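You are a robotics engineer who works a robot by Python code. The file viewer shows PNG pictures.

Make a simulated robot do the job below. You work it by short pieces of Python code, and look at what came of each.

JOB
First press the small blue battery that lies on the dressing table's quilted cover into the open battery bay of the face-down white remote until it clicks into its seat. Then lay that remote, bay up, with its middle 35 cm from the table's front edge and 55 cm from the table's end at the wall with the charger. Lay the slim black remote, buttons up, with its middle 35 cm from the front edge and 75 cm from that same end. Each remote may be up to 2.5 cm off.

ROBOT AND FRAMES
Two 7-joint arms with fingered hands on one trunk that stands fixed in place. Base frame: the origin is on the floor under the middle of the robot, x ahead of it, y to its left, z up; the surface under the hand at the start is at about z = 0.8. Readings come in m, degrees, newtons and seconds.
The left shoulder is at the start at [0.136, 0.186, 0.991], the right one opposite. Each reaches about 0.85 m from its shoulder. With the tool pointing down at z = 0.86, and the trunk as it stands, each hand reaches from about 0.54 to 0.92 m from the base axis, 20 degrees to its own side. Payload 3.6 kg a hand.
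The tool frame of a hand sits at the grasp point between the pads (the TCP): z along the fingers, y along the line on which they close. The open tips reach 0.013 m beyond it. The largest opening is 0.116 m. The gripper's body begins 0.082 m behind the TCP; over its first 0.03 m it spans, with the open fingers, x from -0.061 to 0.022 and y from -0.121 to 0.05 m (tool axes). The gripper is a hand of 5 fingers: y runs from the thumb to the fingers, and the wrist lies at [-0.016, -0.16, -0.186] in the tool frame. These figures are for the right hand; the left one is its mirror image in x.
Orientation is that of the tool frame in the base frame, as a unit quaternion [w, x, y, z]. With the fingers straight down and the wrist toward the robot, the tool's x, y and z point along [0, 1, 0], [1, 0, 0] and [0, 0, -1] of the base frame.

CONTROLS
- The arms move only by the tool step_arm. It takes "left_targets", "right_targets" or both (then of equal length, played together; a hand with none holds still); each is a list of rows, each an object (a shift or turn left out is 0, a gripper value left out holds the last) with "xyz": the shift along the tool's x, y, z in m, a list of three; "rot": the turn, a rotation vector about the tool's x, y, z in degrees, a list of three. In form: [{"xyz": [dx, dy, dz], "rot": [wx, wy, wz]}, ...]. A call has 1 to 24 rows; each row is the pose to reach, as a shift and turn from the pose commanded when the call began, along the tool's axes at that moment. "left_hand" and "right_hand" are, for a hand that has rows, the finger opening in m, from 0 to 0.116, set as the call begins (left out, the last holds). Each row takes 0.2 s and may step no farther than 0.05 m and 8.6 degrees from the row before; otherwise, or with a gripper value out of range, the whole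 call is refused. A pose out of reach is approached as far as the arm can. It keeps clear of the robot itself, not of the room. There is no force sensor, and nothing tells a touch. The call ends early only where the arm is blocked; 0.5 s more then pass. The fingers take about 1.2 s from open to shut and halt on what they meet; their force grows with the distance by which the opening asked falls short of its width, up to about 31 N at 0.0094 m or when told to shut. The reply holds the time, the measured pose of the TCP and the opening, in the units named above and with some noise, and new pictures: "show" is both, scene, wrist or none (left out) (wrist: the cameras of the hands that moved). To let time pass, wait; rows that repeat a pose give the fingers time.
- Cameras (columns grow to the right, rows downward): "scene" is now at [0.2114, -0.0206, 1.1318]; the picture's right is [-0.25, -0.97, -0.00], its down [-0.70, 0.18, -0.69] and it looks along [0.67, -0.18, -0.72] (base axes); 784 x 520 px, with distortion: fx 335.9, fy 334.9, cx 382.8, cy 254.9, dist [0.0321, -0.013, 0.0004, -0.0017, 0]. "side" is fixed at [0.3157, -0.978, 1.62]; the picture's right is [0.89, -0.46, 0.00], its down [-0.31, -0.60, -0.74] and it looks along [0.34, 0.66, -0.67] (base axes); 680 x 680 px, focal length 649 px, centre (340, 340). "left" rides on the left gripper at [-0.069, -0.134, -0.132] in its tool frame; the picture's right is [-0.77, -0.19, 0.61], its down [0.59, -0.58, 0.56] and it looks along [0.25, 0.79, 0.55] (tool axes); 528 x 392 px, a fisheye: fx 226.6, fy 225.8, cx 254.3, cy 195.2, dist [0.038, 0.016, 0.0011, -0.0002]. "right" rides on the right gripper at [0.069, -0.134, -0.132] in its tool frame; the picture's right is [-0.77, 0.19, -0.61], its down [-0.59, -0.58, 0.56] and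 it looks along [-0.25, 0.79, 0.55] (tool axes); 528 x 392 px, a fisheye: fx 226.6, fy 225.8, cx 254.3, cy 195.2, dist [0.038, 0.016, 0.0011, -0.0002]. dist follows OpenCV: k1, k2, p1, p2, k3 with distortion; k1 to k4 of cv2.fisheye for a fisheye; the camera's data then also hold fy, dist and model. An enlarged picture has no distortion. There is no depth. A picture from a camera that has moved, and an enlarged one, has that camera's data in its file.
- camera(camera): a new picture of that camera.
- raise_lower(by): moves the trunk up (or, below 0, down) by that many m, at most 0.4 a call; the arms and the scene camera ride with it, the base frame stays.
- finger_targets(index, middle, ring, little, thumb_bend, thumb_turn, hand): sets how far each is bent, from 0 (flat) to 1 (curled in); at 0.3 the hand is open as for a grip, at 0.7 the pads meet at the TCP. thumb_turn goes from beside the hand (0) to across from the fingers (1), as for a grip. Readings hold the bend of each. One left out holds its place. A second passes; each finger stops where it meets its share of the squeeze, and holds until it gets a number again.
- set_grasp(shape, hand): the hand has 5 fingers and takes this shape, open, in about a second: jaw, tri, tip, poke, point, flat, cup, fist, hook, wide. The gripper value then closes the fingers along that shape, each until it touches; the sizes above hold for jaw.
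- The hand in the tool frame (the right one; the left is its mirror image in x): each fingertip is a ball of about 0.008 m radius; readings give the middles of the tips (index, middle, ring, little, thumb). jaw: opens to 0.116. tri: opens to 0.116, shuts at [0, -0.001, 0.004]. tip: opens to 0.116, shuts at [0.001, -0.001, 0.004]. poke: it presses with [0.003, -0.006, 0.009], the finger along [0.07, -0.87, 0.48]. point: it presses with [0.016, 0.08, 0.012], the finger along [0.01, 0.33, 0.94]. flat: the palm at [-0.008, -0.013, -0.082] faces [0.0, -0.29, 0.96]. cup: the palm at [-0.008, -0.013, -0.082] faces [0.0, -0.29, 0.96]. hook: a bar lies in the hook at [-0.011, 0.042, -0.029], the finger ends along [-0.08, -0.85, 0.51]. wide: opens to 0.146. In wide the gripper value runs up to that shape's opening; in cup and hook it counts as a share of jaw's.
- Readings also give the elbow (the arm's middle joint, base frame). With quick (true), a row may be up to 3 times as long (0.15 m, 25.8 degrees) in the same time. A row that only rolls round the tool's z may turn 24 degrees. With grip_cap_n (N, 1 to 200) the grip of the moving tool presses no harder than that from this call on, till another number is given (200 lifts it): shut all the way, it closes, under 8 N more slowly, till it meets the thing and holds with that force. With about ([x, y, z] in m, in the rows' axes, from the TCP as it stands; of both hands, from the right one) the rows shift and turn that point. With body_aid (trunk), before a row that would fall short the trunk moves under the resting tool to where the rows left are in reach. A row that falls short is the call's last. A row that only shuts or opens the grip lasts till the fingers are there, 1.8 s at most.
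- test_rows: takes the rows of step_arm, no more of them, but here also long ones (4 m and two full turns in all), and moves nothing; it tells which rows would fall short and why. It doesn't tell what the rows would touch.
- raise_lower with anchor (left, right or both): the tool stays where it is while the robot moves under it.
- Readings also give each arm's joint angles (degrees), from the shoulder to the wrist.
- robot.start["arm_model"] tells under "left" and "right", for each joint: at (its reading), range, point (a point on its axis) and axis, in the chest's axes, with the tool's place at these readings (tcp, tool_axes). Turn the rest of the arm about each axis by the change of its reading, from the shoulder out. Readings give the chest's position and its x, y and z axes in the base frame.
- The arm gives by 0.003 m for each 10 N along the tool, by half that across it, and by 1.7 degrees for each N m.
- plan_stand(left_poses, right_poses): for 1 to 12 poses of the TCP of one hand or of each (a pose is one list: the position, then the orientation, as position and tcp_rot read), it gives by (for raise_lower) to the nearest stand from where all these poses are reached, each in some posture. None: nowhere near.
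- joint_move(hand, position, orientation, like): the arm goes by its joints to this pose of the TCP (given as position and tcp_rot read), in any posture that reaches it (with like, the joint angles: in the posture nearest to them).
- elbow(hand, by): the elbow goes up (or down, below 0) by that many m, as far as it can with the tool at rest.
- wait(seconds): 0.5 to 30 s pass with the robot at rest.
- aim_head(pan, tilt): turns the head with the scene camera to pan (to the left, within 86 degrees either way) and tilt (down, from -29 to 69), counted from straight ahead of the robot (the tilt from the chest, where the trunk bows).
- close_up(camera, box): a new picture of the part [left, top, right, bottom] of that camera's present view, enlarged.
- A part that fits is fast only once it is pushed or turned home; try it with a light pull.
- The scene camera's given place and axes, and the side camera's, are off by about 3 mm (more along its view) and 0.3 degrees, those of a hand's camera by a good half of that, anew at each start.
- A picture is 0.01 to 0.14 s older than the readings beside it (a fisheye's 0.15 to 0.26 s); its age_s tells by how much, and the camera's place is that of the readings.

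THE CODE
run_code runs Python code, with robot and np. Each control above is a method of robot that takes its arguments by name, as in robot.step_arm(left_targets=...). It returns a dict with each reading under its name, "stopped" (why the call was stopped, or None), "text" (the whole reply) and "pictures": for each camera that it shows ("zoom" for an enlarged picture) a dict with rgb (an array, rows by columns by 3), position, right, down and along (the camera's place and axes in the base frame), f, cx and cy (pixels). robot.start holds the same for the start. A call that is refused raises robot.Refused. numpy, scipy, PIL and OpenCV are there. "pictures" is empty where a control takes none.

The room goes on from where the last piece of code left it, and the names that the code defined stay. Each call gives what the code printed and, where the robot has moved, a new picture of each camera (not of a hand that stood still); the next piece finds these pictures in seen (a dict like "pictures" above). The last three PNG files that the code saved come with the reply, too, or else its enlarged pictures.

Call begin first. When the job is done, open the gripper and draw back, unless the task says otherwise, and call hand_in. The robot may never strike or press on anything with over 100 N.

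Request:
begin()

```text
The code runs in /workdir/runs/start0.
time: 0.0
left_position: [0.5727, 0.1712, 1.0543]
left_tcp_rot: [0.0, 0.707, 0.707, 0.0]
left_width: 0.1157
left_shape: jaw
left_bend: [0.3, 0.3, 0.3, 0.3, 0.3, 0.98]
left_fingertips: [[-0.009, 0.0659, 0.0053], [0.0096, 0.0661, 0.0051], [0.028, 0.0662, -0.0003], [0.0444, 0.0659, -0.0204], [-0.0002, -0.0667, 0.0043]]
left_joint angles: [95.7, 64.3, -17.8, 114.6, 66.7, -115.2, 53.1]
left_elbow: [0.3766, 0.3825, 1.0314]
right_position: [0.4809, -0.3571, 1.0095]
right_tcp_rot: [0.0, 0.706, 0.708, 0.0]
right_width: 0.116
right_shape: jaw
right_bend: [0.3, 0.3, 0.3, 0.3, 0.3, 0.98]
right_fingertips: [[0.0088, 0.0655, 0.0051], [-0.0106, 0.0659, 0.0051], [-0.028, 0.066, -0.0001], [-0.0445, 0.0653, -0.0196], [-0.0004, -0.067, 0.0049]]
right_joint angles: [9.7, 91.5, 56.5, 119.8, 88.6, -90.9, 32.4]
right_elbow: [0.1498, -0.5045, 1.0036]
trunk travel left (down, up): [-0.175, 0.587]
chest position: [0.0922, -0.0007, 0.9814]
chest axes: [[0.9521, 0.0004, -0.3057], [-0.0004, 1.0, 0.0002], [0.3057, -0.0001, 0.9521]]
head pan, tilt: [-14.8, 46.2]
at 0 s; pictures: scene, right, left, side
```

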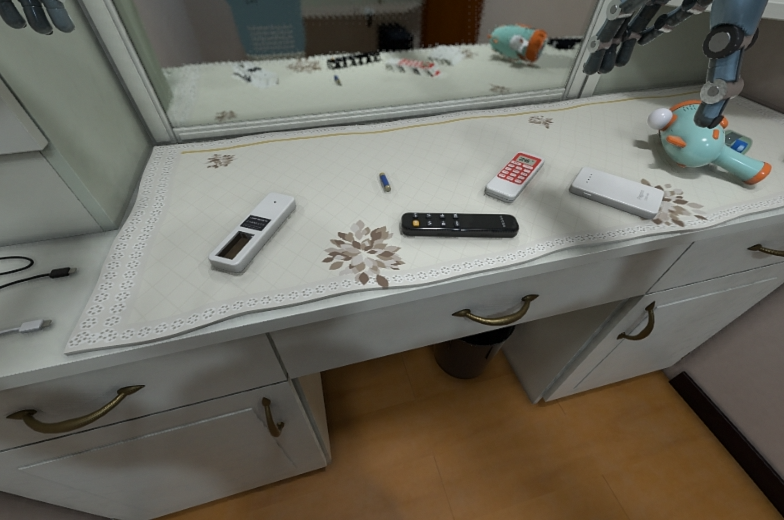

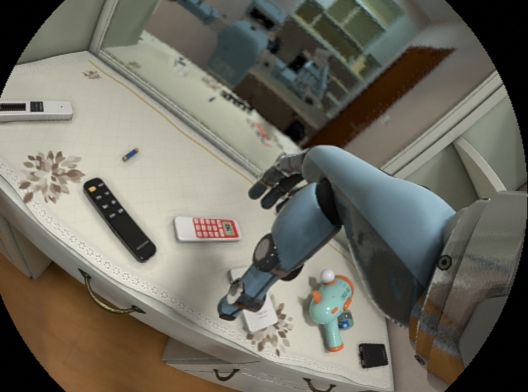

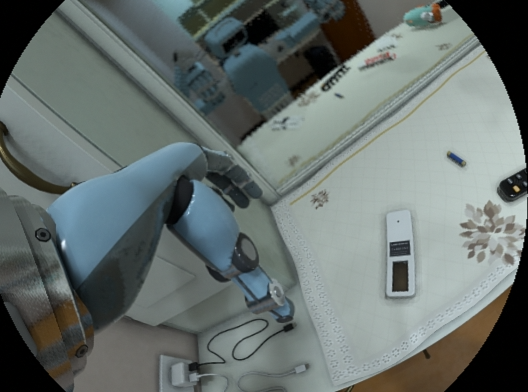

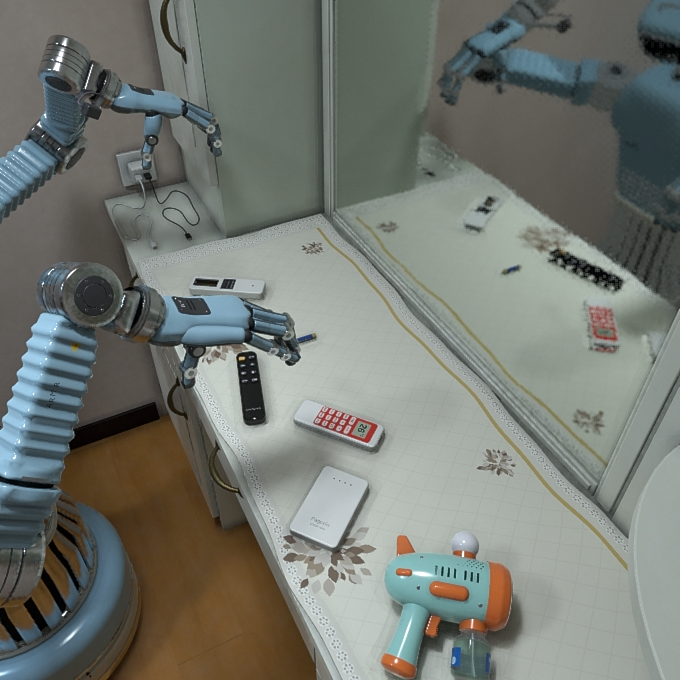

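```python
import json
print(robot.start.keys())
print(robot.start['arm_model'])
for k,p in robot.start['pictures'].items():
    print(k,{a:(b if a!='rgb' else b.shape) for a,b in p.items()})
z1=robot.close_up(camera='scene',box=[190,170,320,290])
z2=robot.close_up(camera='scene',box=[350,150,430,215])
z3=robot.close_up(camera='side',box=[170,240,330,400])
for z in (z1,z2,z3):
    print({a:(b if a!='rgb' else b.shape) for a,b in z['pictures']['zoom'].items()})
```

```text
dict_keys(['stopped', 'text', 'time', 'left_position', 'left_tcp_rot', 'left_width', 'left_shape', 'left_bend', 'left_fingertips', 'left_joint angles', 'left_elbow', 'right_position', 'right_tcp_rot', 'right_width', 'right_shape', 'right_bend', 'right_fingertips', 'right_joint angles', 'right_elbow', 'trunk travel left (down, up)', 'chest position', 'chest axes', 'head pan, tilt', 'pictures', 'arm_model'])
{'left': {'at': [95.68, 64.32, -17.78, 114.58, 66.72, -115.17, 53.14], 'range': [[-66.0, 170.0], [-23.0, 147.0], [-147.0, 147.0], [2.0, 144.0], [-164.0, 164.0], [-115.0, 115.0], [-172.0, 172.0]], 'point': [[0.0196, 0.1248, 0.0], [0.0396, 0.1863, 0.0211], [0.1029, 0.25, 0.0474], [0.2545, 0.3844, 0.134], [0.2588, 0.3298, 0.2136], [0.2265, 0.1881, 0.3448], [0.2766, 0.1881, 0.3223]], 'axis': [[0.0001, -0.9554, -0.2953], [-0.0993, -0.2939, 0.9507], [-0.6768, -0.6804, -0.281], [0.7249, -0.5495, -0.4154], [0.165, 0.724, -0.6698], [-0.3278, -0.6002, -0.7296], [-0.9121, -0.0002, 0.41]], 'slides': [False, False, False, False, False, False, False], 'tcp': [0.4359, 0.1719, 0.2163], 'tool_axes': [[-0.0004, 1.0, -0.0004], [0.9521, 0.0005, 0.3056], [0.3056, -0.0002, -0.9521]]}, 'right': {'at': [9.66, 91.47, 56.5, 119.83, 88.6, -90.87, 32.37], 'range': [[-66.0, 170.0], [-23.0, 147.0], [-147.0, 147.0], [2.0, 144.0], [-164.0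, 164.0], [-115.0, 115.0], [-172.0, 172.0]], 'point': [[0.0196, -0.1244, 0.0], [0.0229, -0.1923, 0.0003], [0.0272, -0.2858, 0.0031], [0.049, -0.5025, 0.0361], [0.0867, -0.4777, 0.1216], [0.1518, -0.3727, 0.2735], [0.2019, -0.3727, 0.251]], 'axis': [[-0.0002, -0.9553, 0.2957], [-0.9858, -0.0496, -0.1607], [0.0454, -0.9985, 0.0296], [-0.9114, -0.0293, 0.4104], [0.3322, 0.5363, 0.7759], [0.2205, -0.844, 0.489], [0.9119, 0.0005, -0.4103]], 'slides': [False, False, False, False, False, False, False], 'tcp': [0.3611, -0.3564, 0.145], 'tool_axes': [[-0.0009, 1.0, -0.0008], [0.9523, 0.0011, 0.3053], [0.3053, -0.0005, -0.9523]]}}
scene {'position': array([ 0.2114, -0.0206,  1.1318]), 'right': array([-2.548e-01, -9.670e-01, -1.000e-04]), 'down': array([-0.6983,  0.1841, -0.6917]), 'along': array([ 0.6689, -0.1762, -0.7222]), 'f': 335.9, 'cx': 382.8, 'cy': 254.9, 'fy': 334.9, 'dist': array([ 0.0321, -0.013 ,  0.0004, -0.0017,  0.    ]), 'model': 'radial', 'age_s': 0.025, 'rgb': (520, 784, 3)}
right {'position': array([ 0.3468, -0.2881,  1.1424]), 'right': array([ 0.1895, -0.7679,  0.6119]), 'down': array([-0.5764, -0.5915, -0.5638]), 'along': array([ 0.7948, -0.2459, -0.5547]), 'f': 226.6, 'cx': 254.3, 'cy': 195.2, 'fy': 225.8, 'dist': array([ 0.038 ,  0.016 ,  0.0011, -0.0002]), 'model': 'fisheye', 'age_s': 0.256, 'rgb': (392, 528, 3)}
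left {'position': array([0.4397, 0.1029, 1.1891]), 'right': array([-0.1862, -0.7698, -0.6105]), 'down': array([-0.5769,  0.5886, -0.5663]), 'along': array([ 0.7953,  0.2468, -0.5538]), 'f': 226.6, 'cx': 254.3, 'cy': 195.2, 'fy': 225.8, 'dist': array([ 0.038 ,  0.016 ,  0.0011, -0.0002]), 'model': 'fisheye', 'age_s': 0.204, 'rgb': (392, 528, 3)}
side {'position': array([ 0.3157, -0.978 ,  1.62  ]), 'right': array([ 0.8899, -0.4562,  0.    ]), 'down': array([-0.3061, -0.5971, -0.7415]), 'along': array([ 0.3382,  0.6598, -0.671 ]), 'f': 649.3, 'cx': 340.0, 'cy': 340.0, 'age_s': 0.028, 'rgb': (680, 680, 3)}
{'position': array([ 0.2114, -0.0206,  1.1318]), 'right': array([-2.548e-01, -9.670e-01, -1.000e-04]), 'down': array([-0.6983,  0.1841, -0.6917]), 'along': array([ 0.6689, -0.1762, -0.7222]), 'f': 1457.3, 'cx': 940.9, 'cy': 368.0, 'age_s': 0.025, 'rgb': (521, 784, 3)}
{'position': array([ 0.2114, -0.0206,  1.1318]), 'right': array([-2.548e-01, -9.670e-01, -1.000e-04]), 'down': array([-0.6983,  0.1841, -0.6917]), 'along': array([ 0.6689, -0.1762, -0.7222]), 'f': 2690.1, 'cx': 334.1, 'cy': 840.5, 'age_s': 0.025, 'rgb': (521, 784, 3)}
{'position': array([ 0.3157, -0.978 ,  1.62  ]), 'right': array([ 0.8899, -0.4562,  0.    ]), 'down': array([-0.3061, -0.5971, -0.7415]), 'along': array([ 0.3382,  0.6598, -0.671 ]), 'f': 2759.4, 'cx': 722.5, 'cy': 425.0, 'age_s': 0.028, 'rgb': (680, 680, 3)}
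at 0 s; pictures: 002_zoom.png, 003_zoom.png, 004_zoom.png
```

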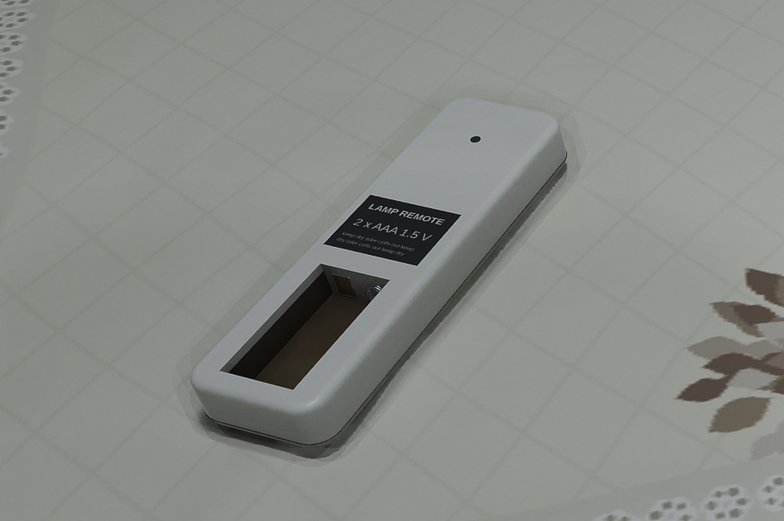

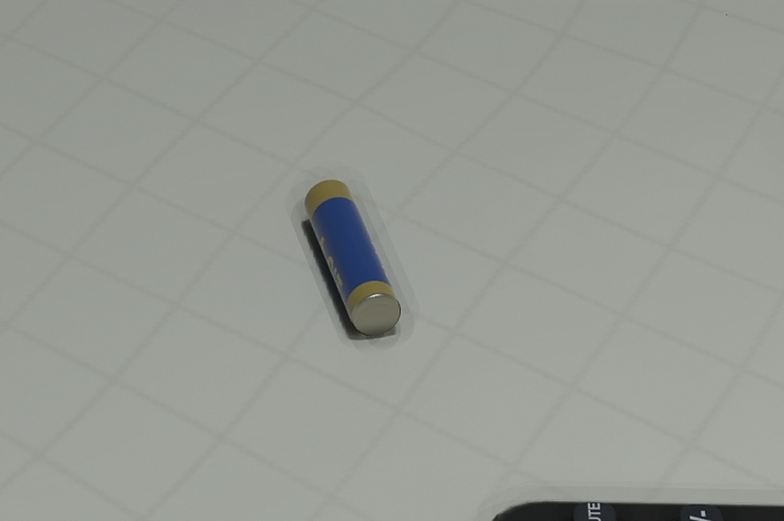

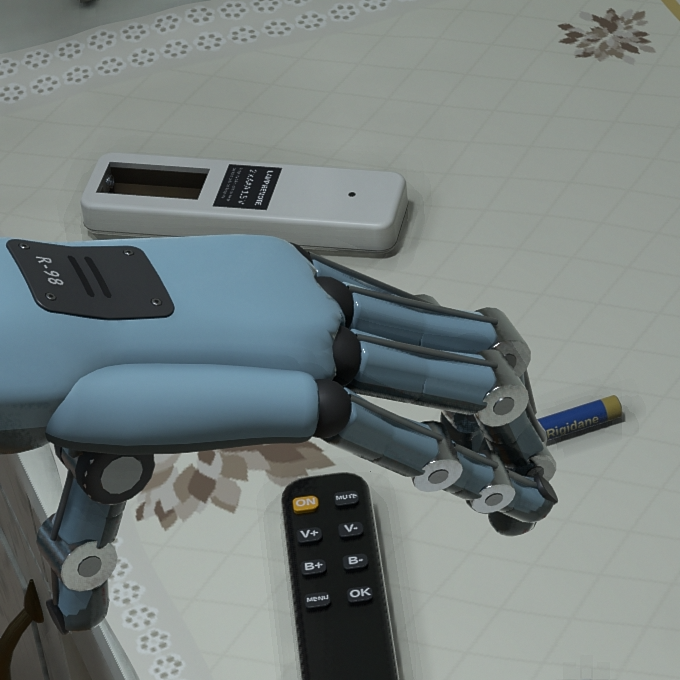

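```python
import cv2
from PIL import Image
from scipy.spatial.transform import Rotation as Rot
np.set_printoptions(precision=4,suppress=True,linewidth=160)
def ray(p,u,v):
    fy=p.get('fy',p['f']); K=np.array([[p['f'],0,p['cx']],[0,fy,p['cy']],[0,0,1.]])
    pt=np.array([[[u,v]]],float)
    m=p.get('model')
    if m=='fisheye': x,y=cv2.fisheye.undistortPoints(pt,K,np.array(p['dist'],float))[0,0]
    elif m=='radial': x,y=cv2.undistortPoints(pt,K,np.array(p['dist'],float))[0,0]
    else: x,y=(u-p['cx'])/p['f'],(v-p['cy'])/fy
    d=x*p['right']+y*p['down']+p['along']; return np.array(p['position']),d/np.linalg.norm(d)
def onz(p,u,v,z):
    o,d=ray(p,u,v); return o+d*(z-o[2])/d[2]
def tri(*obs):
    A=np.zeros((3,3));b=np.zeros(3);R=[]
    for p,u,v in obs:
        o,d=ray(p,u,v);M=np.eye(3)-np.outer(d,d);A+=M;b+=M@o;R.append((o,M))
    X=np.linalg.solve(A,b); return X,[round(float(np.linalg.norm(M@(X-o))),4) for o,M in R]
def proj(p,X):
    X=np.atleast_2d(np.array(X,float))-p['position']
    c=np.stack([X@p['right'],X@p['down'],X@p['along']],1)
    fy=p.get('fy',p['f']); K=np.array([[p['f'],0,p['cx']],[0,fy,p['cy']],[0,0,1.]])
    m=p.get('model')
    if m=='fisheye': return cv2.fisheye.projectPoints(c[None],np.zeros(3),np.zeros(3),K,np.array(p['dist'],float))[0][0]
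    if m=='radial': return cv2.projectPoints(c,np.zeros(3),np.zeros(3),K,np.array(p['dist'],float))[0][:,0]
    return np.stack([p['f']*c[:,0]/c[:,2]+p['cx'],fy*c[:,1]/c[:,2]+p['cy']],1)
def zoom(cam,box):
    return robot.close_up(camera=cam,box=[int(b) for b in box])['pictures']['zoom']
Z1,Z2,Z3=[z['pictures']['zoom'] for z in (z1,z2,z3)]
a=zoom('scene',[205,222,275,270])
b=zoom('side',[180,255,240,315])
c=zoom('left',[370,240,440,305])
```

```text
at 0 s; pictures: 005_zoom.png, 006_zoom.png, 007_zoom.png
```

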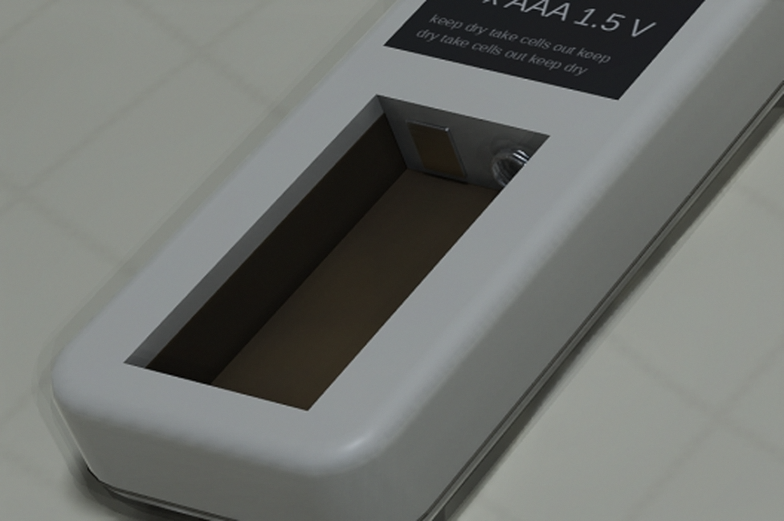

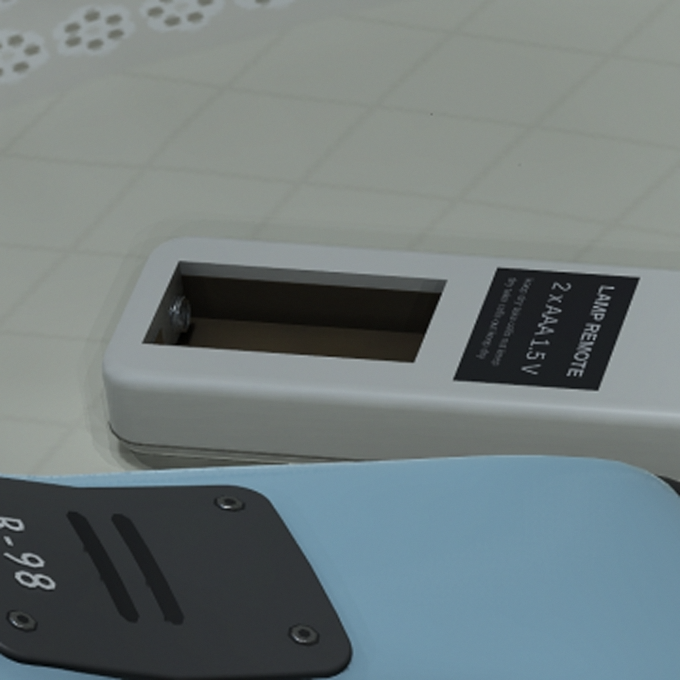

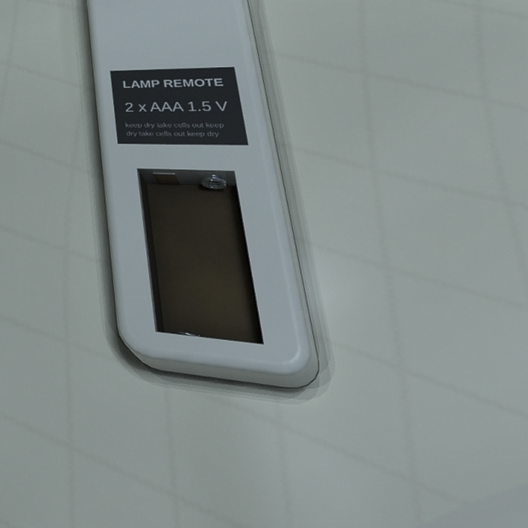

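```python
cor={'FL':((a,378,95),(b,447,279),(c,137,168)),'FR':((a,550,135),(b,415,362),(c,235,171)),'NR':((a,307,410),(b,142,343),(c,264,344)),'NL':((a,123,362),(b,179,260),(c,156,332))}
C={}
for k,o in cor.items():
    C[k],e=tri(*o); print(k,C[k],e, tri(o[0],o[1])[0], tri(o[0],o[2])[0])
print(np.linalg.norm(C['FL']-C['NL']),np.linalg.norm(C['FL']-C['FR']),np.linalg.norm(C['FR']-C['NR']),np.linalg.norm(C['NL']-C['NR']))
print('hole',tri((Z1,475,139),(Z3,352,194)))
d=zoom('left',[435,140,480,180])
e=zoom('right',[110,135,150,175])
f=zoom('side',[285,320,330,360])
```

```text
FL [0.5819 0.0758 0.8294] [0.0032, 0.0023, 0.0024] [0.5825 0.0783 0.8275] [0.5804 0.0761 0.8332]
FR [0.5686 0.0551 0.8296] [0.0035, 0.0023, 0.0024] [0.5695 0.0577 0.8275] [0.5667 0.0556 0.834 ]
NR [0.5275 0.0815 0.8303] [0.0034, 0.0024, 0.0023] [0.5281 0.0841 0.8284] [0.5265 0.0817 0.8343]
NL [0.5408 0.1022 0.8302] [0.0033, 0.0023, 0.0022] [0.5414 0.1048 0.8283] [0.5397 0.1023 0.8341]
0.04883319003844293 0.024614679360304485 0.04880171419647689 0.024636673158419428
hole (array([0.6359, 0.0299, 0.8265]), [0.0023, 0.0023])
at 0 s; pictures: 008_zoom.png, 009_zoom.png, 010_zoom.png
```

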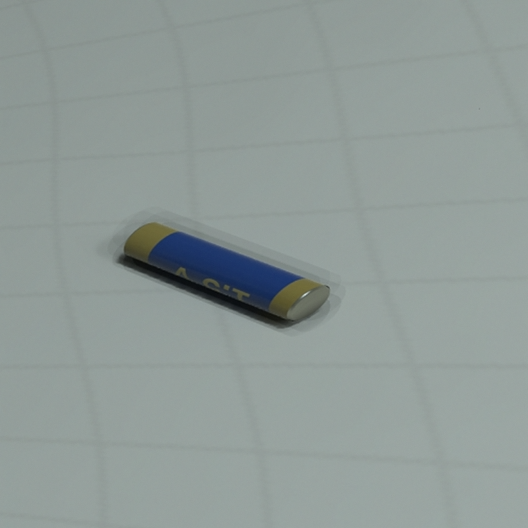

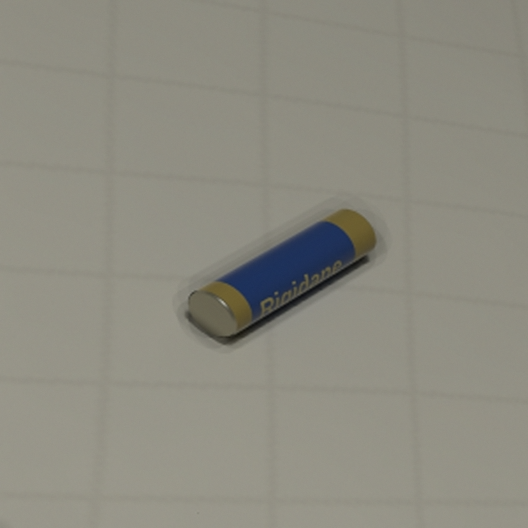

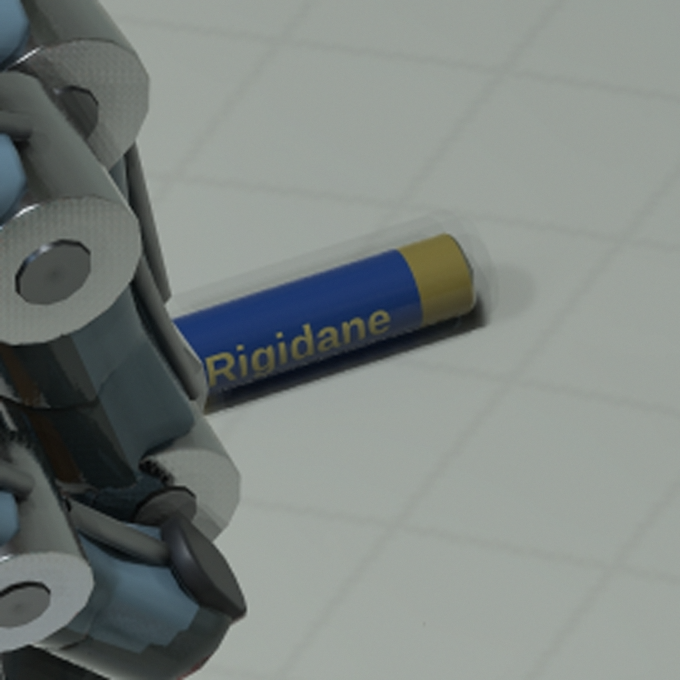

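```python
Bn,er=tri((Z2,377,314),(d,309,303),(e,213,313)); print(Bn,er)
print(tri((d,309,303),(e,213,313)))
Bp,er=tri((Z2,327,199),(d,142,241),(e,355,231),(f,457,273)); print(Bp,er)
print(np.linalg.norm(Bp-Bn),np.degrees(np.arctan2(*(Bp-Bn)[[1,0]])))
S0=robot.start['pictures']
g=zoom('side',[90,130,250,290])
r=robot.aim_head(pan=35,tilt=40); S1=r['pictures']['scene']
print({a_:(b_ if a_!='rgb' else b_.shape) for a_,b_ in S1.items()})
```

```text
[ 0.6484 -0.1491  0.8124] [0.0044, 0.003, 0.0018]
(array([ 0.6473, -0.1515,  0.8138]), [0.0001, 0.0001])
[ 0.6897 -0.1499  0.8123] [0.0047, 0.0023, 0.0024, 0.0023]
0.04130690312406642 -1.1321399859304948
{'position': array([0.2034, 0.0485, 1.1408]), 'right': array([ 0.5721, -0.8202, -0.0004]), 'down': array([-0.5273, -0.3675, -0.7661]), 'along': array([ 0.6282,  0.4385, -0.6428]), 'f': 335.9, 'cx': 382.8, 'cy': 254.9, 'fy': 334.9, 'dist': array([ 0.0321, -0.013 ,  0.0004, -0.0017,  0.    ]), 'model': 'radial', 'age_s': 0.045, 'rgb': (520, 784, 3)}
at 2 s; pictures: scene, side, 011_zoom.png
```

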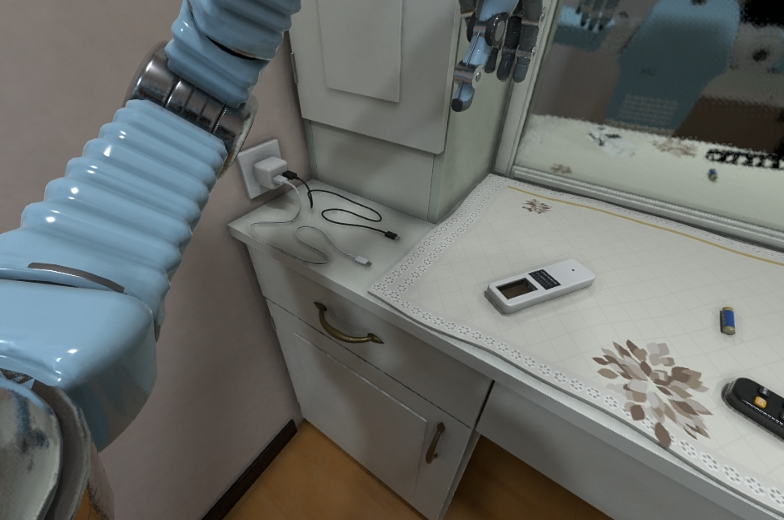

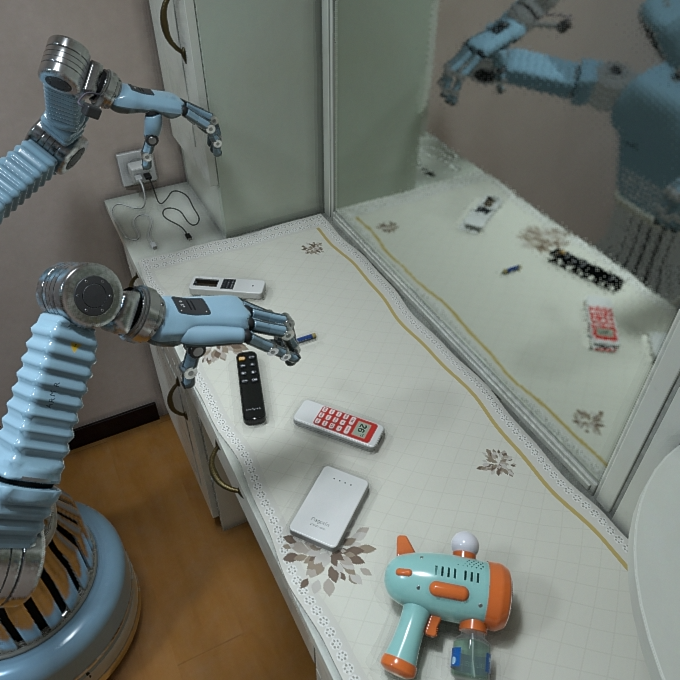

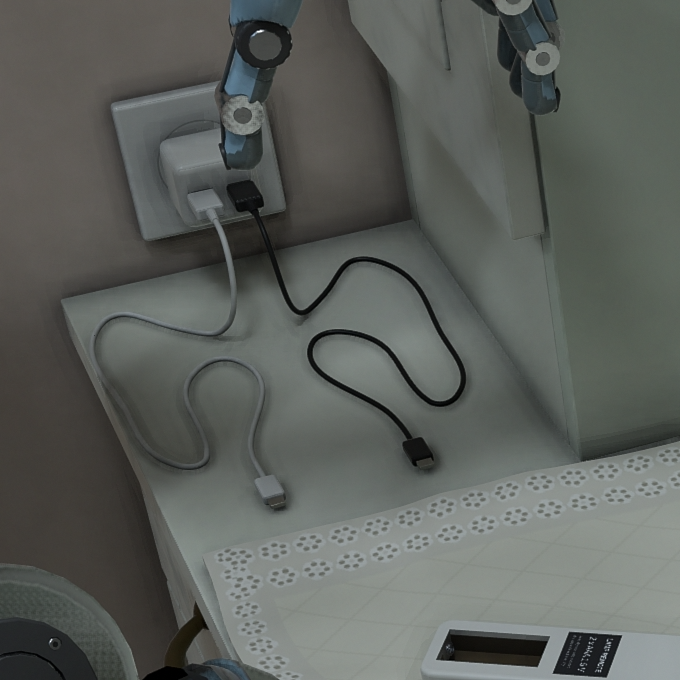

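```python
h=zoom('scene',[210,160,420,320])
i_=zoom('scene',[360,280,720,520])
j=zoom('side',[180,400,460,680])
```

```text
at 2 s; pictures: 014_zoom.png, 015_zoom.png, 016_zoom.png
```

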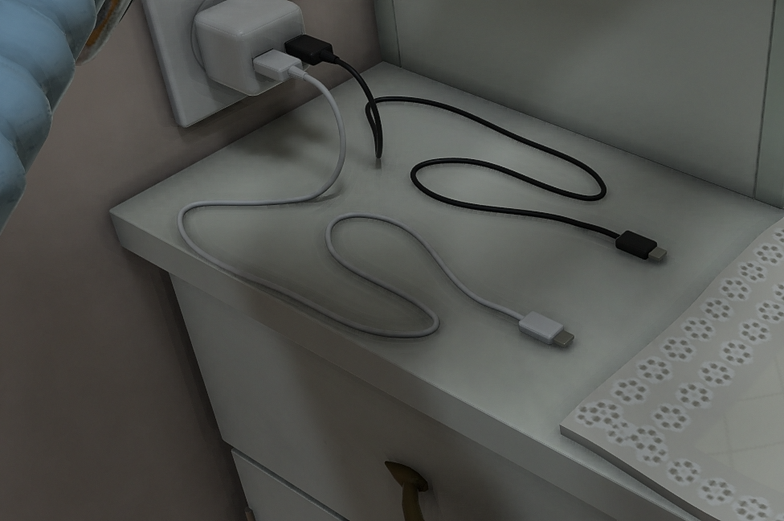

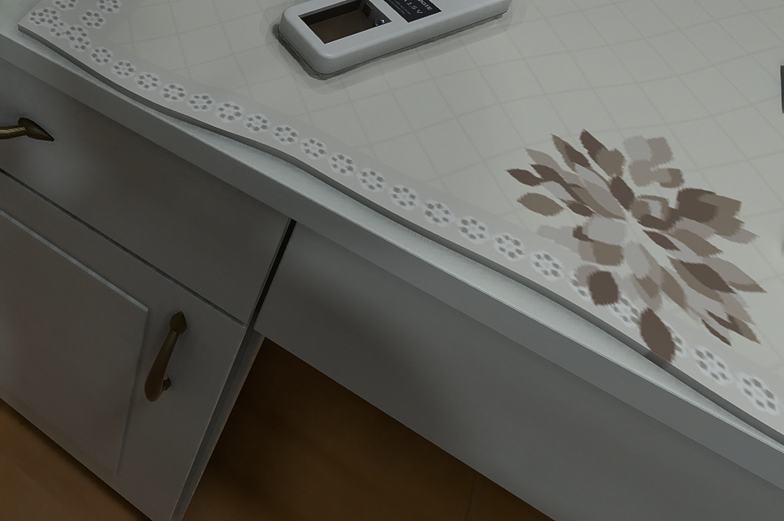

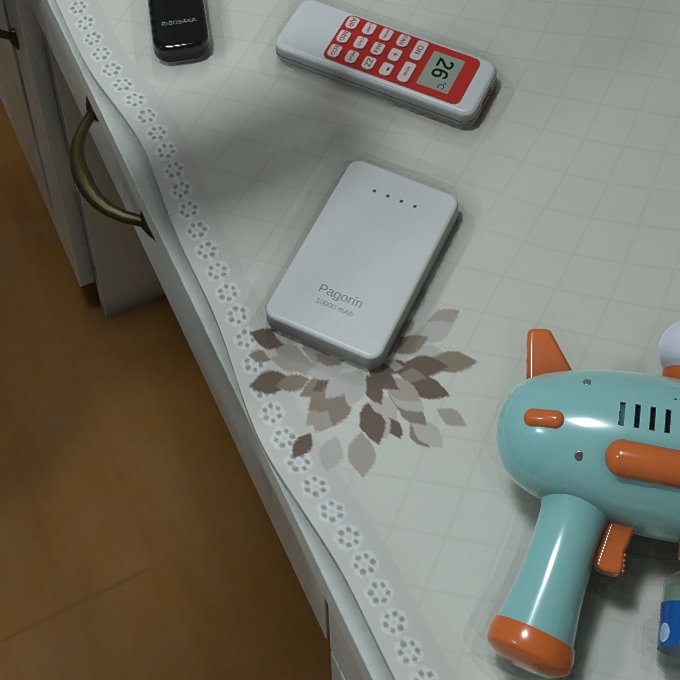

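```python
print('corner',tri((h,109,210),(g,61,300)))
print('back corner',tri((h,384,61),(g,414,220)))
print('cover corner',tri((h,560,424),(g,204,556)))
for zt in (0.80,0.805):
    print(zt)
    for p,u,v in [(h,109,210),(h,384,61),(h,400,368),(h,660,514),(i_,0,35),(i_,300,197),(i_,600,358),(i_,783,459),(g,61,300),(g,414,220),(g,190,572),(j,46,0),(j,385,670)]:
        print(onz(p,u,v,zt))
```

```text
corner (array([0.4452, 0.5443, 0.8042]), [0.0011, 0.0011])
back corner (array([0.6556, 0.5448, 0.8029]), [0.001, 0.001])
cover corner (array([0.4548, 0.2496, 0.8061]), [0.0011, 0.0011])
0.8
[0.4492 0.5523 0.8   ]
[0.6608 0.5508 0.8   ]
[0.4473 0.3353 0.8   ]
[0.444  0.1921 0.8   ]
[0.4464 0.2576 0.8   ]
[0.4452 0.0624 0.8   ]
[ 0.4448 -0.0714  0.8   ]
[ 0.4435 -0.1342  0.8   ]
[0.4454 0.5499 0.8   ]
[0.6563 0.5482 0.8   ]
[0.4452 0.2465 0.8   ]
[ 0.4449 -0.1977  0.8   ]
[ 0.454  -0.7043  0.8   ]
0.805
[0.4456 0.5449 0.805 ]
[0.6541 0.5434 0.805 ]
[0.4437 0.3311 0.805 ]
[0.4404 0.19   0.805 ]
[0.4429 0.2546 0.805 ]
[0.4417 0.0622 0.805 ]
[ 0.4413 -0.0696  0.805 ]
[ 0.44   -0.1316  0.805 ]
[0.4446 0.5405 0.805 ]
[0.6542 0.5389 0.805 ]
[0.4444 0.239  0.805 ]
[ 0.4442 -0.2024  0.805 ]
[ 0.4531 -0.706   0.805 ]
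at 2 s; pictures: none, as the robot has not moved
```

```python
print('cover back-left',tri((S0['scene'],155,146),(S0['side'],322,214),(S1,490,174)))
print('mirror foot right',tri((S0['scene'],571,97),(S0['side'],590,505)))
print('mirror glass foot left',tri((S0['scene'],175,127),(S0['side'],336,208),(S1,516,165)))
def st(r,h='right'):
    print('t',r['time'],'stopped',r['stopped'])
    for k in ('position','tcp_rot','width','shape','bend','fingertips','joint angles','elbow'):
        print(' ',k,r[h+'_'+k])
r=robot.aim_head(pan=-5,tilt=42)
r=robot.set_grasp(shape='tri',hand='right'); st(r)
zero={'xyz':[0,0,0]}
for w in (0.08,0.06,0.04,0.03,0.02,0.01,0.0):
    r=robot.step_arm(right_targets=[zero]*3,right_hand=w); print(w,r['right_width'],r['right_bend'],r['right_fingertips'])
print(r['text'])
```

```text
cover back-left (array([0.8934, 0.243 , 0.8059]), [0.0042, 0.002, 0.0026])
mirror foot right (array([ 0.8901, -0.6612,  0.8093]), [0.005, 0.005])
mirror glass foot left (array([0.909 , 0.2001, 0.8344]), [0.0011, 0.0033, 0.0042])
t 4.0 stopped None
  position [0.4807, -0.3573, 1.0095]
  tcp_rot [0.0, 0.707, 0.707, 0.0]
  width 0.1065
  shape tri
  bend [0.3, 0.3, 0.92, 0.92, 0.37, 0.98]
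  fingertips [[0.0099, 0.0658, 0.0048], [-0.0106, 0.0659, 0.0051], [-0.0272, -0.0253, -0.0467], [-0.037, -0.0289, -0.0506], [-0.0002, -0.0686, 0.0044]]
  joint angles [9.7, 91.5, 56.5, 119.8, 88.6, -90.9, 32.4]
  elbow [0.1498, -0.5045, 1.0036]
0.08 0.0796 [0.42, 0.43, 0.95, 0.96, 0.42, 0.99] [[0.0102, 0.0482, 0.0053], [-0.0099, 0.047, 0.0042], [-0.0249, -0.0272, -0.0507], [-0.0363, -0.0291, -0.0603], [0.0, -0.0493, 0.0046]]
0.06 0.0599 [0.49, 0.49, 0.95, 0.96, 0.49, 1.0] [[0.0099, 0.0376, 0.0053], [-0.0096, 0.0384, 0.0036], [-0.0249, -0.0272, -0.0507], [-0.0367, -0.0288, -0.0599], [-0.0001, -0.0381, 0.0045]]
0.04 0.0413 [0.56, 0.56, 0.95, 0.96, 0.55, 1.0] [[0.0102, 0.0278, 0.0047], [-0.0106, 0.0281, 0.0041], [-0.0254, -0.0269, -0.0514], [-0.0367, -0.0288, -0.0599], [0.0, -0.0278, 0.0047]]
0.03 0.0312 [0.6, 0.59, 0.94, 0.96, 0.59, 1.0] [[0.0094, 0.0221, 0.0057], [-0.0103, 0.0227, 0.0054], [-0.026, -0.026, -0.0509], [-0.0367, -0.0288, -0.0599], [-0.0002, -0.024, 0.0038]]
0.02 0.0165 [0.63, 0.63, 0.95, 0.96, 0.65, 1.0] [[0.0099, 0.0181, 0.0043], [-0.0102, 0.0179, 0.0051], [-0.026, -0.026, -0.0509], [-0.0367, -0.0288, -0.0599], [-0.0007, -0.0201, 0.0037]]
0.01 0.0107 [0.67, 0.66, 0.95, 0.96, 0.66, 1.0] [[0.0094, 0.0124, 0.004], [-0.01, 0.0126, 0.0042], [-0.0252, -0.0275, -0.0508], [-0.0367, -0.0288, -0.0599], [0.0, -0.0145, 0.0041]]
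0.0 0.0 [0.71, 0.71, 0.98, 1.0, 0.74, 1.0] [[0.0085, 0.0047, 0.004], [-0.009, 0.0039, 0.0024], [-0.0254, -0.0284, -0.0578], [-0.0374, -0.0288, -0.0663], [-0.0002, -0.0019, 0.0008]]
time: 13.6
left_position: [0.5728, 0.171, 1.0543]
left_tcp_rot: [0.0, 0.707, 0.707, 0.0]
left_width: 0.1157
left_shape: jaw
left_bend: [0.3, 0.3, 0.3, 0.3, 0.3, 0.98]
left_fingertips: [[-0.009, 0.0659, 0.0053], [0.0096, 0.0661, 0.0051], [0.028, 0.0662, -0.0003], [0.0444, 0.0659, -0.0204], [-0.0002, -0.0667, 0.0043]]
left_joint angles: [95.7, 64.3, -17.8, 114.6, 66.7, -115.2, 53.1]
left_elbow: [0.3766, 0.3825, 1.0314]
right_position: [0.4808, -0.3573, 1.0095]
right_tcp_rot: [0.0, 0.706, 0.708, 0.0]
right_width: 0.0
right_shape: tri
right_bend: [0.71, 0.71, 0.98, 1.0, 0.74, 1.0]
right_fingertips: [[0.0085, 0.0047, 0.004], [-0.009, 0.0039, 0.0024], [-0.0254, -0.0284, -0.0578], [-0.0374, -0.0288, -0.0663], [-0.0002, -0.0019, 0.0008]]
right_joint angles: [9.7, 91.5, 56.5, 119.8, 88.6, -90.9, 32.4]
right_elbow: [0.1498, -0.5045, 1.0036]
right joints allow a turn about the tool's z of: [90.0, -60.0]
trunk travel left (down, up): [-0.175, 0.587]
chest position: [0.0922, -0.0007, 0.9814]
chest axes: [[0.9521, 0.0001, -0.3057], [0.0, 1.0, 0.0002], [0.3057, -0.0002, 0.9521]]
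head pan, tilt: [-5.0, 42.1]
at 14 s; pictures: scene, right, side
```

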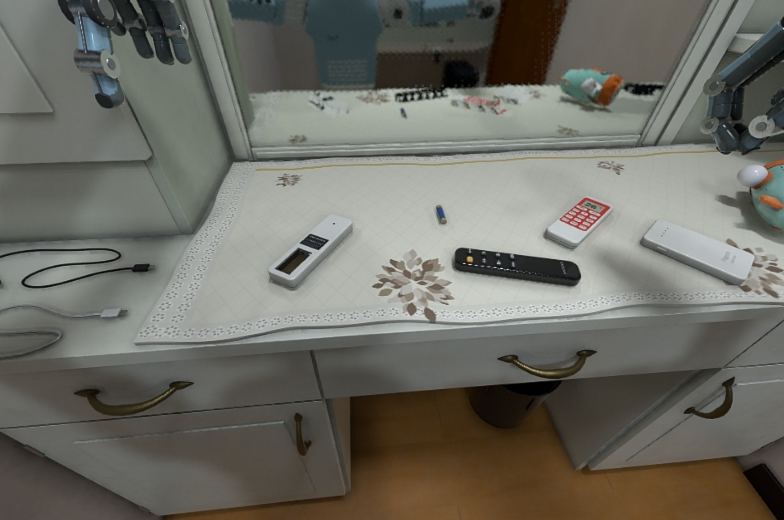

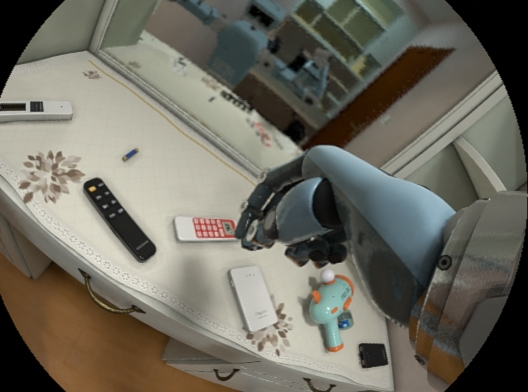

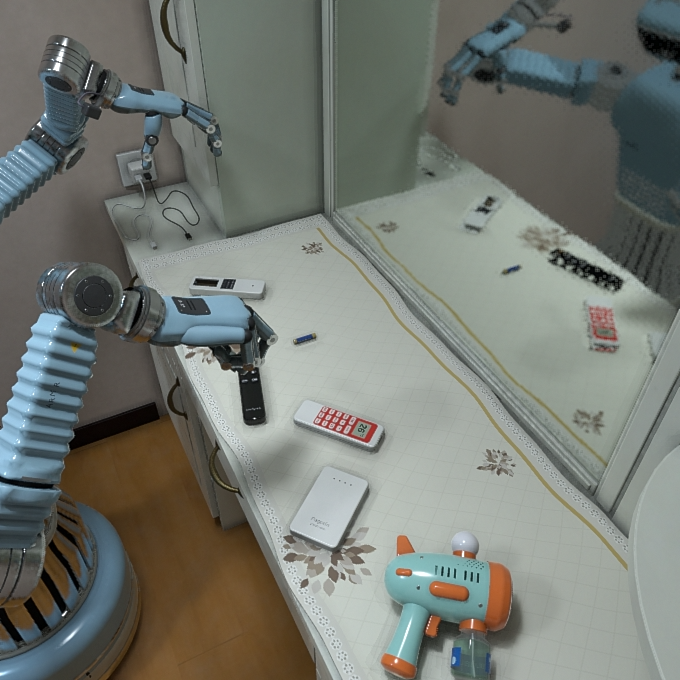

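```python
LAST={'r':r}
def upd(r): LAST['r']=r; return r
def q2R(q): return Rot.from_quat([q[1],q[2],q[3],q[0]])
def R2q(R):
    x,y,z,w=R.as_quat(); return [float(w),float(x),float(y),float(z)]
def pose(h,r=None):
    r=r or LAST['r']; return np.array(r[h+'_position']),q2R(r[h+'_tcp_rot'])
R0=Rot.from_matrix(np.array([[0,1,0],[1,0,0],[0,0,-1.]]).T)
def Rd(yaw,pitch=0,roll=0):
    # yaw: heading of the tool's y; pitch about tool x; roll about tool y
    return Rot.from_euler('z',yaw,degrees=True)*R0*Rot.from_euler('x',pitch,degrees=True)*Rot.from_euler('y',roll,degrees=True)
def mkrows(h,p1,R1,step=0.03,astep=6,n=None):
    p0,Rr=pose(h); R1=Rr if R1 is None else R1
    dp=Rr.inv().apply(np.array(p1)-p0); rv=(Rr.inv()*R1).as_rotvec(degrees=True)
    if n is None: n=int(max(1,np.ceil(np.linalg.norm(dp)/step),np.ceil(np.linalg.norm(rv)/astep)))
    return [{'xyz':[float(v) for v in dp*k/n],'rot':[float(v) for v in rv*k/n]} for k in range(1,n+1)]
def test(h,p1,R1,**k):
    rows=mkrows(h,p1,R1,n=k.get('n',1)); t=robot.test_rows(**{h+'_targets':rows}); return t['text']
def goto(h,p1,R1=None,step=0.03,astep=6,w=None,quiet=False,**kw):
    for it in range(4):
        rows=mkrows(h,p1,R1,step,astep); more=len(rows)>24; rows=rows[:24]
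        a_={h+'_targets':rows}
        if w is not None: a_[h+'_hand']=w
        r=upd(robot.step_arm(**a_,**kw))
        if r['stopped'] or not more: break
    p,Rr=pose(h)
    if not quiet or r['stopped']: print(h,'at',p,'err',(p-np.array(p1))*1000,'ang',None if R1 is None else np.round((Rr.inv()*R1).as_rotvec(degrees=True),2),'w',r[h+'_width'],'stop',r['stopped'],'q',r[h+'_joint angles'])
    return r
for nm,p,R in [('pick',[0.668,-0.151,0.82],Rd(89)),('prepick',[0.668,-0.151,0.9],Rd(89)),('bay',[0.558,0.084,0.845],Rd(57.3)),('w target',[0.794,-0.005,0.82],Rd(0)),('w target',[0.794,-0.005,0.82],Rd(40)),('b target',[0.794,-0.205,0.82],Rd(0))]:
    print(nm,test('right',p,R)); print(robot.plan_stand(right_poses=[list(p)+R2q(R)])['text'])
```

```text
pick every row is in reach
right fingertips at the last pose, as now bent (base frame): [[0.66, -0.146, 0.816], [0.677, -0.147, 0.817], [0.693, -0.179, 0.878], [0.704, -0.18, 0.886], [0.668, -0.153, 0.819]]
by: -0.1
prepick every row is in reach
right fingertips at the last pose, as now bent (base frame): [[0.66, -0.146, 0.896], [0.677, -0.147, 0.897], [0.693, -0.179, 0.958], [0.704, -0.18, 0.966], [0.668, -0.153, 0.899]]
by: None
bay every row is in reach
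right fingertips at the last pose, as now bent (base frame): [[0.553, 0.092, 0.841], [0.568, 0.083, 0.842], [0.565, 0.047, 0.903], [0.573, 0.04, 0.911], [0.557, 0.083, 0.844]]
by: 0.0
w target every row is in reach
right fingertips at the last pose, as now bent (base frame): [[0.798, 0.003, 0.816], [0.798, -0.014, 0.817], [0.766, -0.031, 0.878], [0.765, -0.042, 0.886], [0.792, -0.005, 0.819]]
by: -0.1
w target every row is in reach
right fingertips at the last pose, as now bent (base frame): [[0.792, 0.004, 0.816], [0.803, -0.009, 0.817], [0.789, -0.043, 0.878], [0.795, -0.052, 0.886], [0.792, -0.006, 0.819]]
by: -0.1
b target every row is in reach
right fingertips at the last pose, as now bent (base frame): [[0.797, -0.197, 0.816], [0.797, -0.214, 0.817], [0.765, -0.231, 0.878], [0.764, -0.242, 0.886], [0.791, -0.205, 0.819]]
by: -0.1
at 14 s; pictures: scene, side
```

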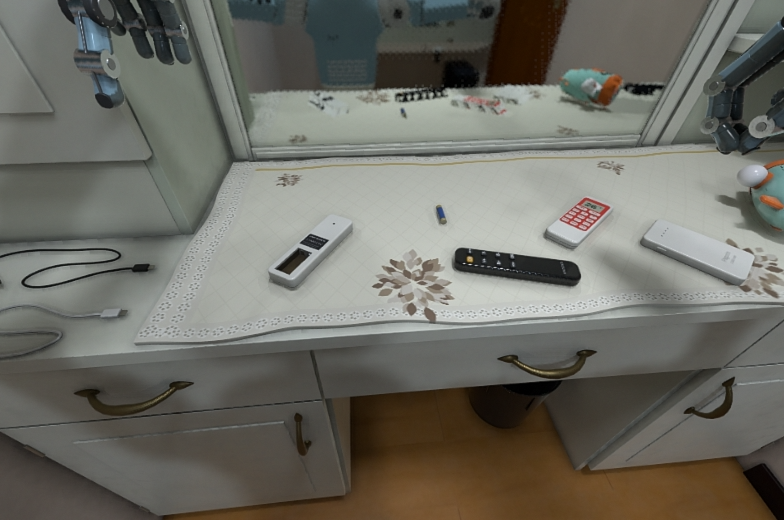

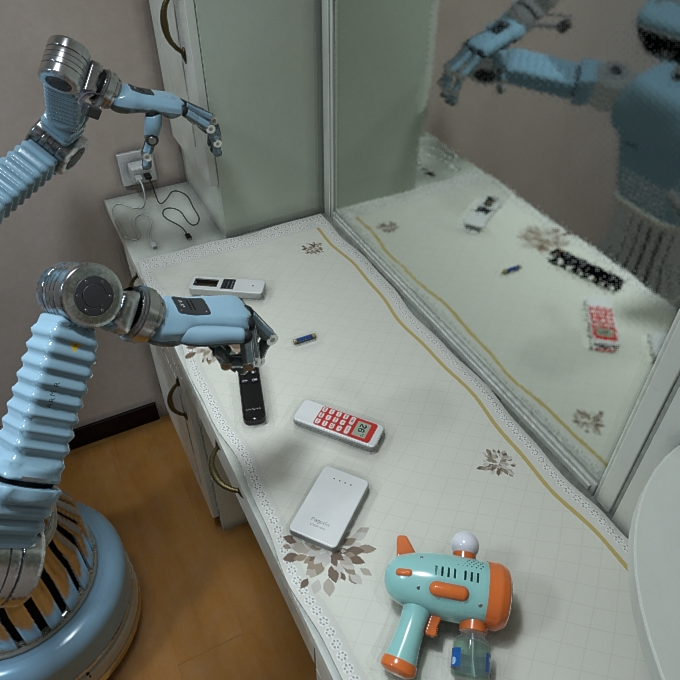

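```python
r=goto('right',[0.58,-0.20,0.95],Rd(35),w=0.04)
def shot(cam,X,half=30):
    p=robot.camera(camera=cam)['pictures'][cam]; u,v=proj(p,X)[0]
    H,W=p['rgb'].shape[:2]
    box=[max(0,u-half),max(0,v-half),min(W,u+half),min(H,v+half)]
    r=robot.close_up(camera=cam,box=[int(b) for b in box]); z=r['pictures']['zoom']
    z['cam']=cam
    return z
BAY=np.mean([C[k] for k in C],0); BAT=(Bn+Bp)/2
upd(robot.wait(seconds=0.5))
v1a=shot('right',BAT,35); v1b=shot('right',BAY,35); P1=pose('right')
```

```text
right at [ 0.5795 -0.1997  0.9512] err [-0.5  0.3  1.2] ang [-0.2   0.11 -0.18] w 0.0393 stop None q [-4.4, 126.3, 31.5, 108.2, 126.9, -36.2, -4.7]
at 16 s; pictures: scene, right, side, 043_zoom.png, 045_zoom.png
```

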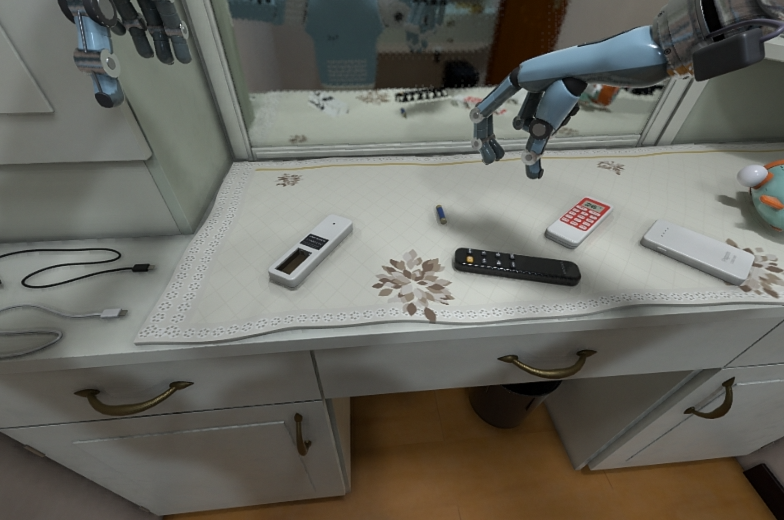

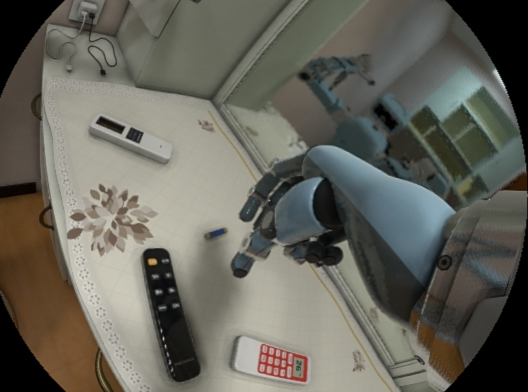

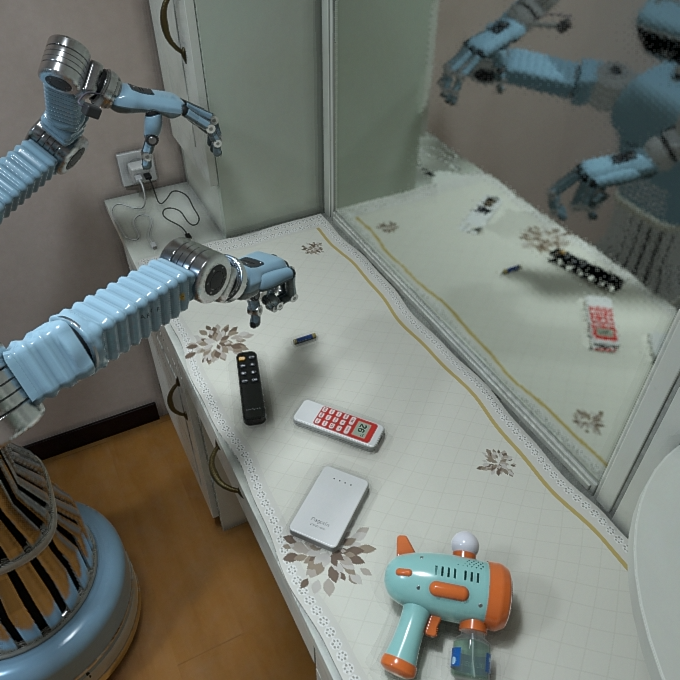

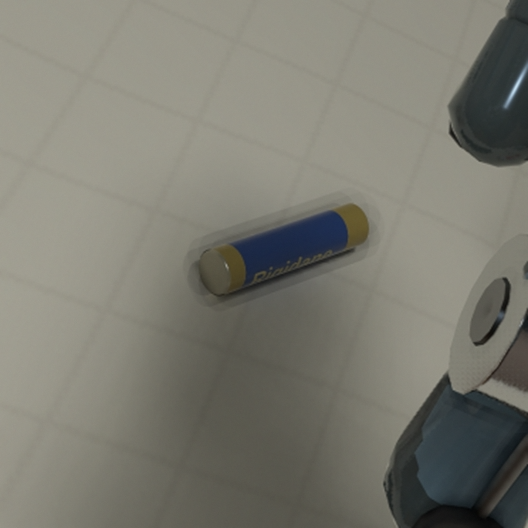

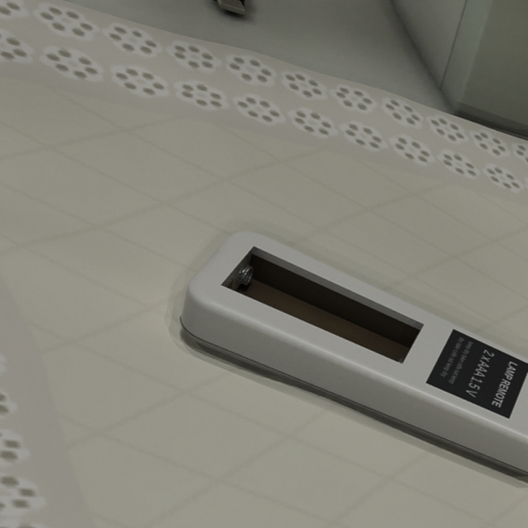

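```python
r=goto('right',[0.57,0.06,0.90],Rd(57.3))
upd(robot.wait(seconds=0.5))
v2b=shot('right',BAY,40); P2=pose('right')
r=goto('right',[0.668,-0.151,0.88],Rd(89))
upd(robot.wait(seconds=0.5))
v3a=shot('right',BAT,40); v3b=shot('right',BAY,30); P3=pose('right')
```

```text
right at [0.568  0.0124 0.9117] err [ -2.  -47.6  11.7] ang [ 0.47 -0.02 -4.13] w 0.0393 stop None q [-51.9, 144.4, 87.0, 110.2, 100.1, -36.1, 17.9]
right at [ 0.6295 -0.0727  0.8905] err [-38.5  78.3  10.5] ang [  0.23  -0.58 -17.19] w 0.0393 stop None q [-64.6, 143.9, 91.8, 84.4, 139.9, -50.4, -46.9]
at 22 s; pictures: scene, right, left, side, 050_zoom.png, 054_zoom.png, 056_zoom.png
```

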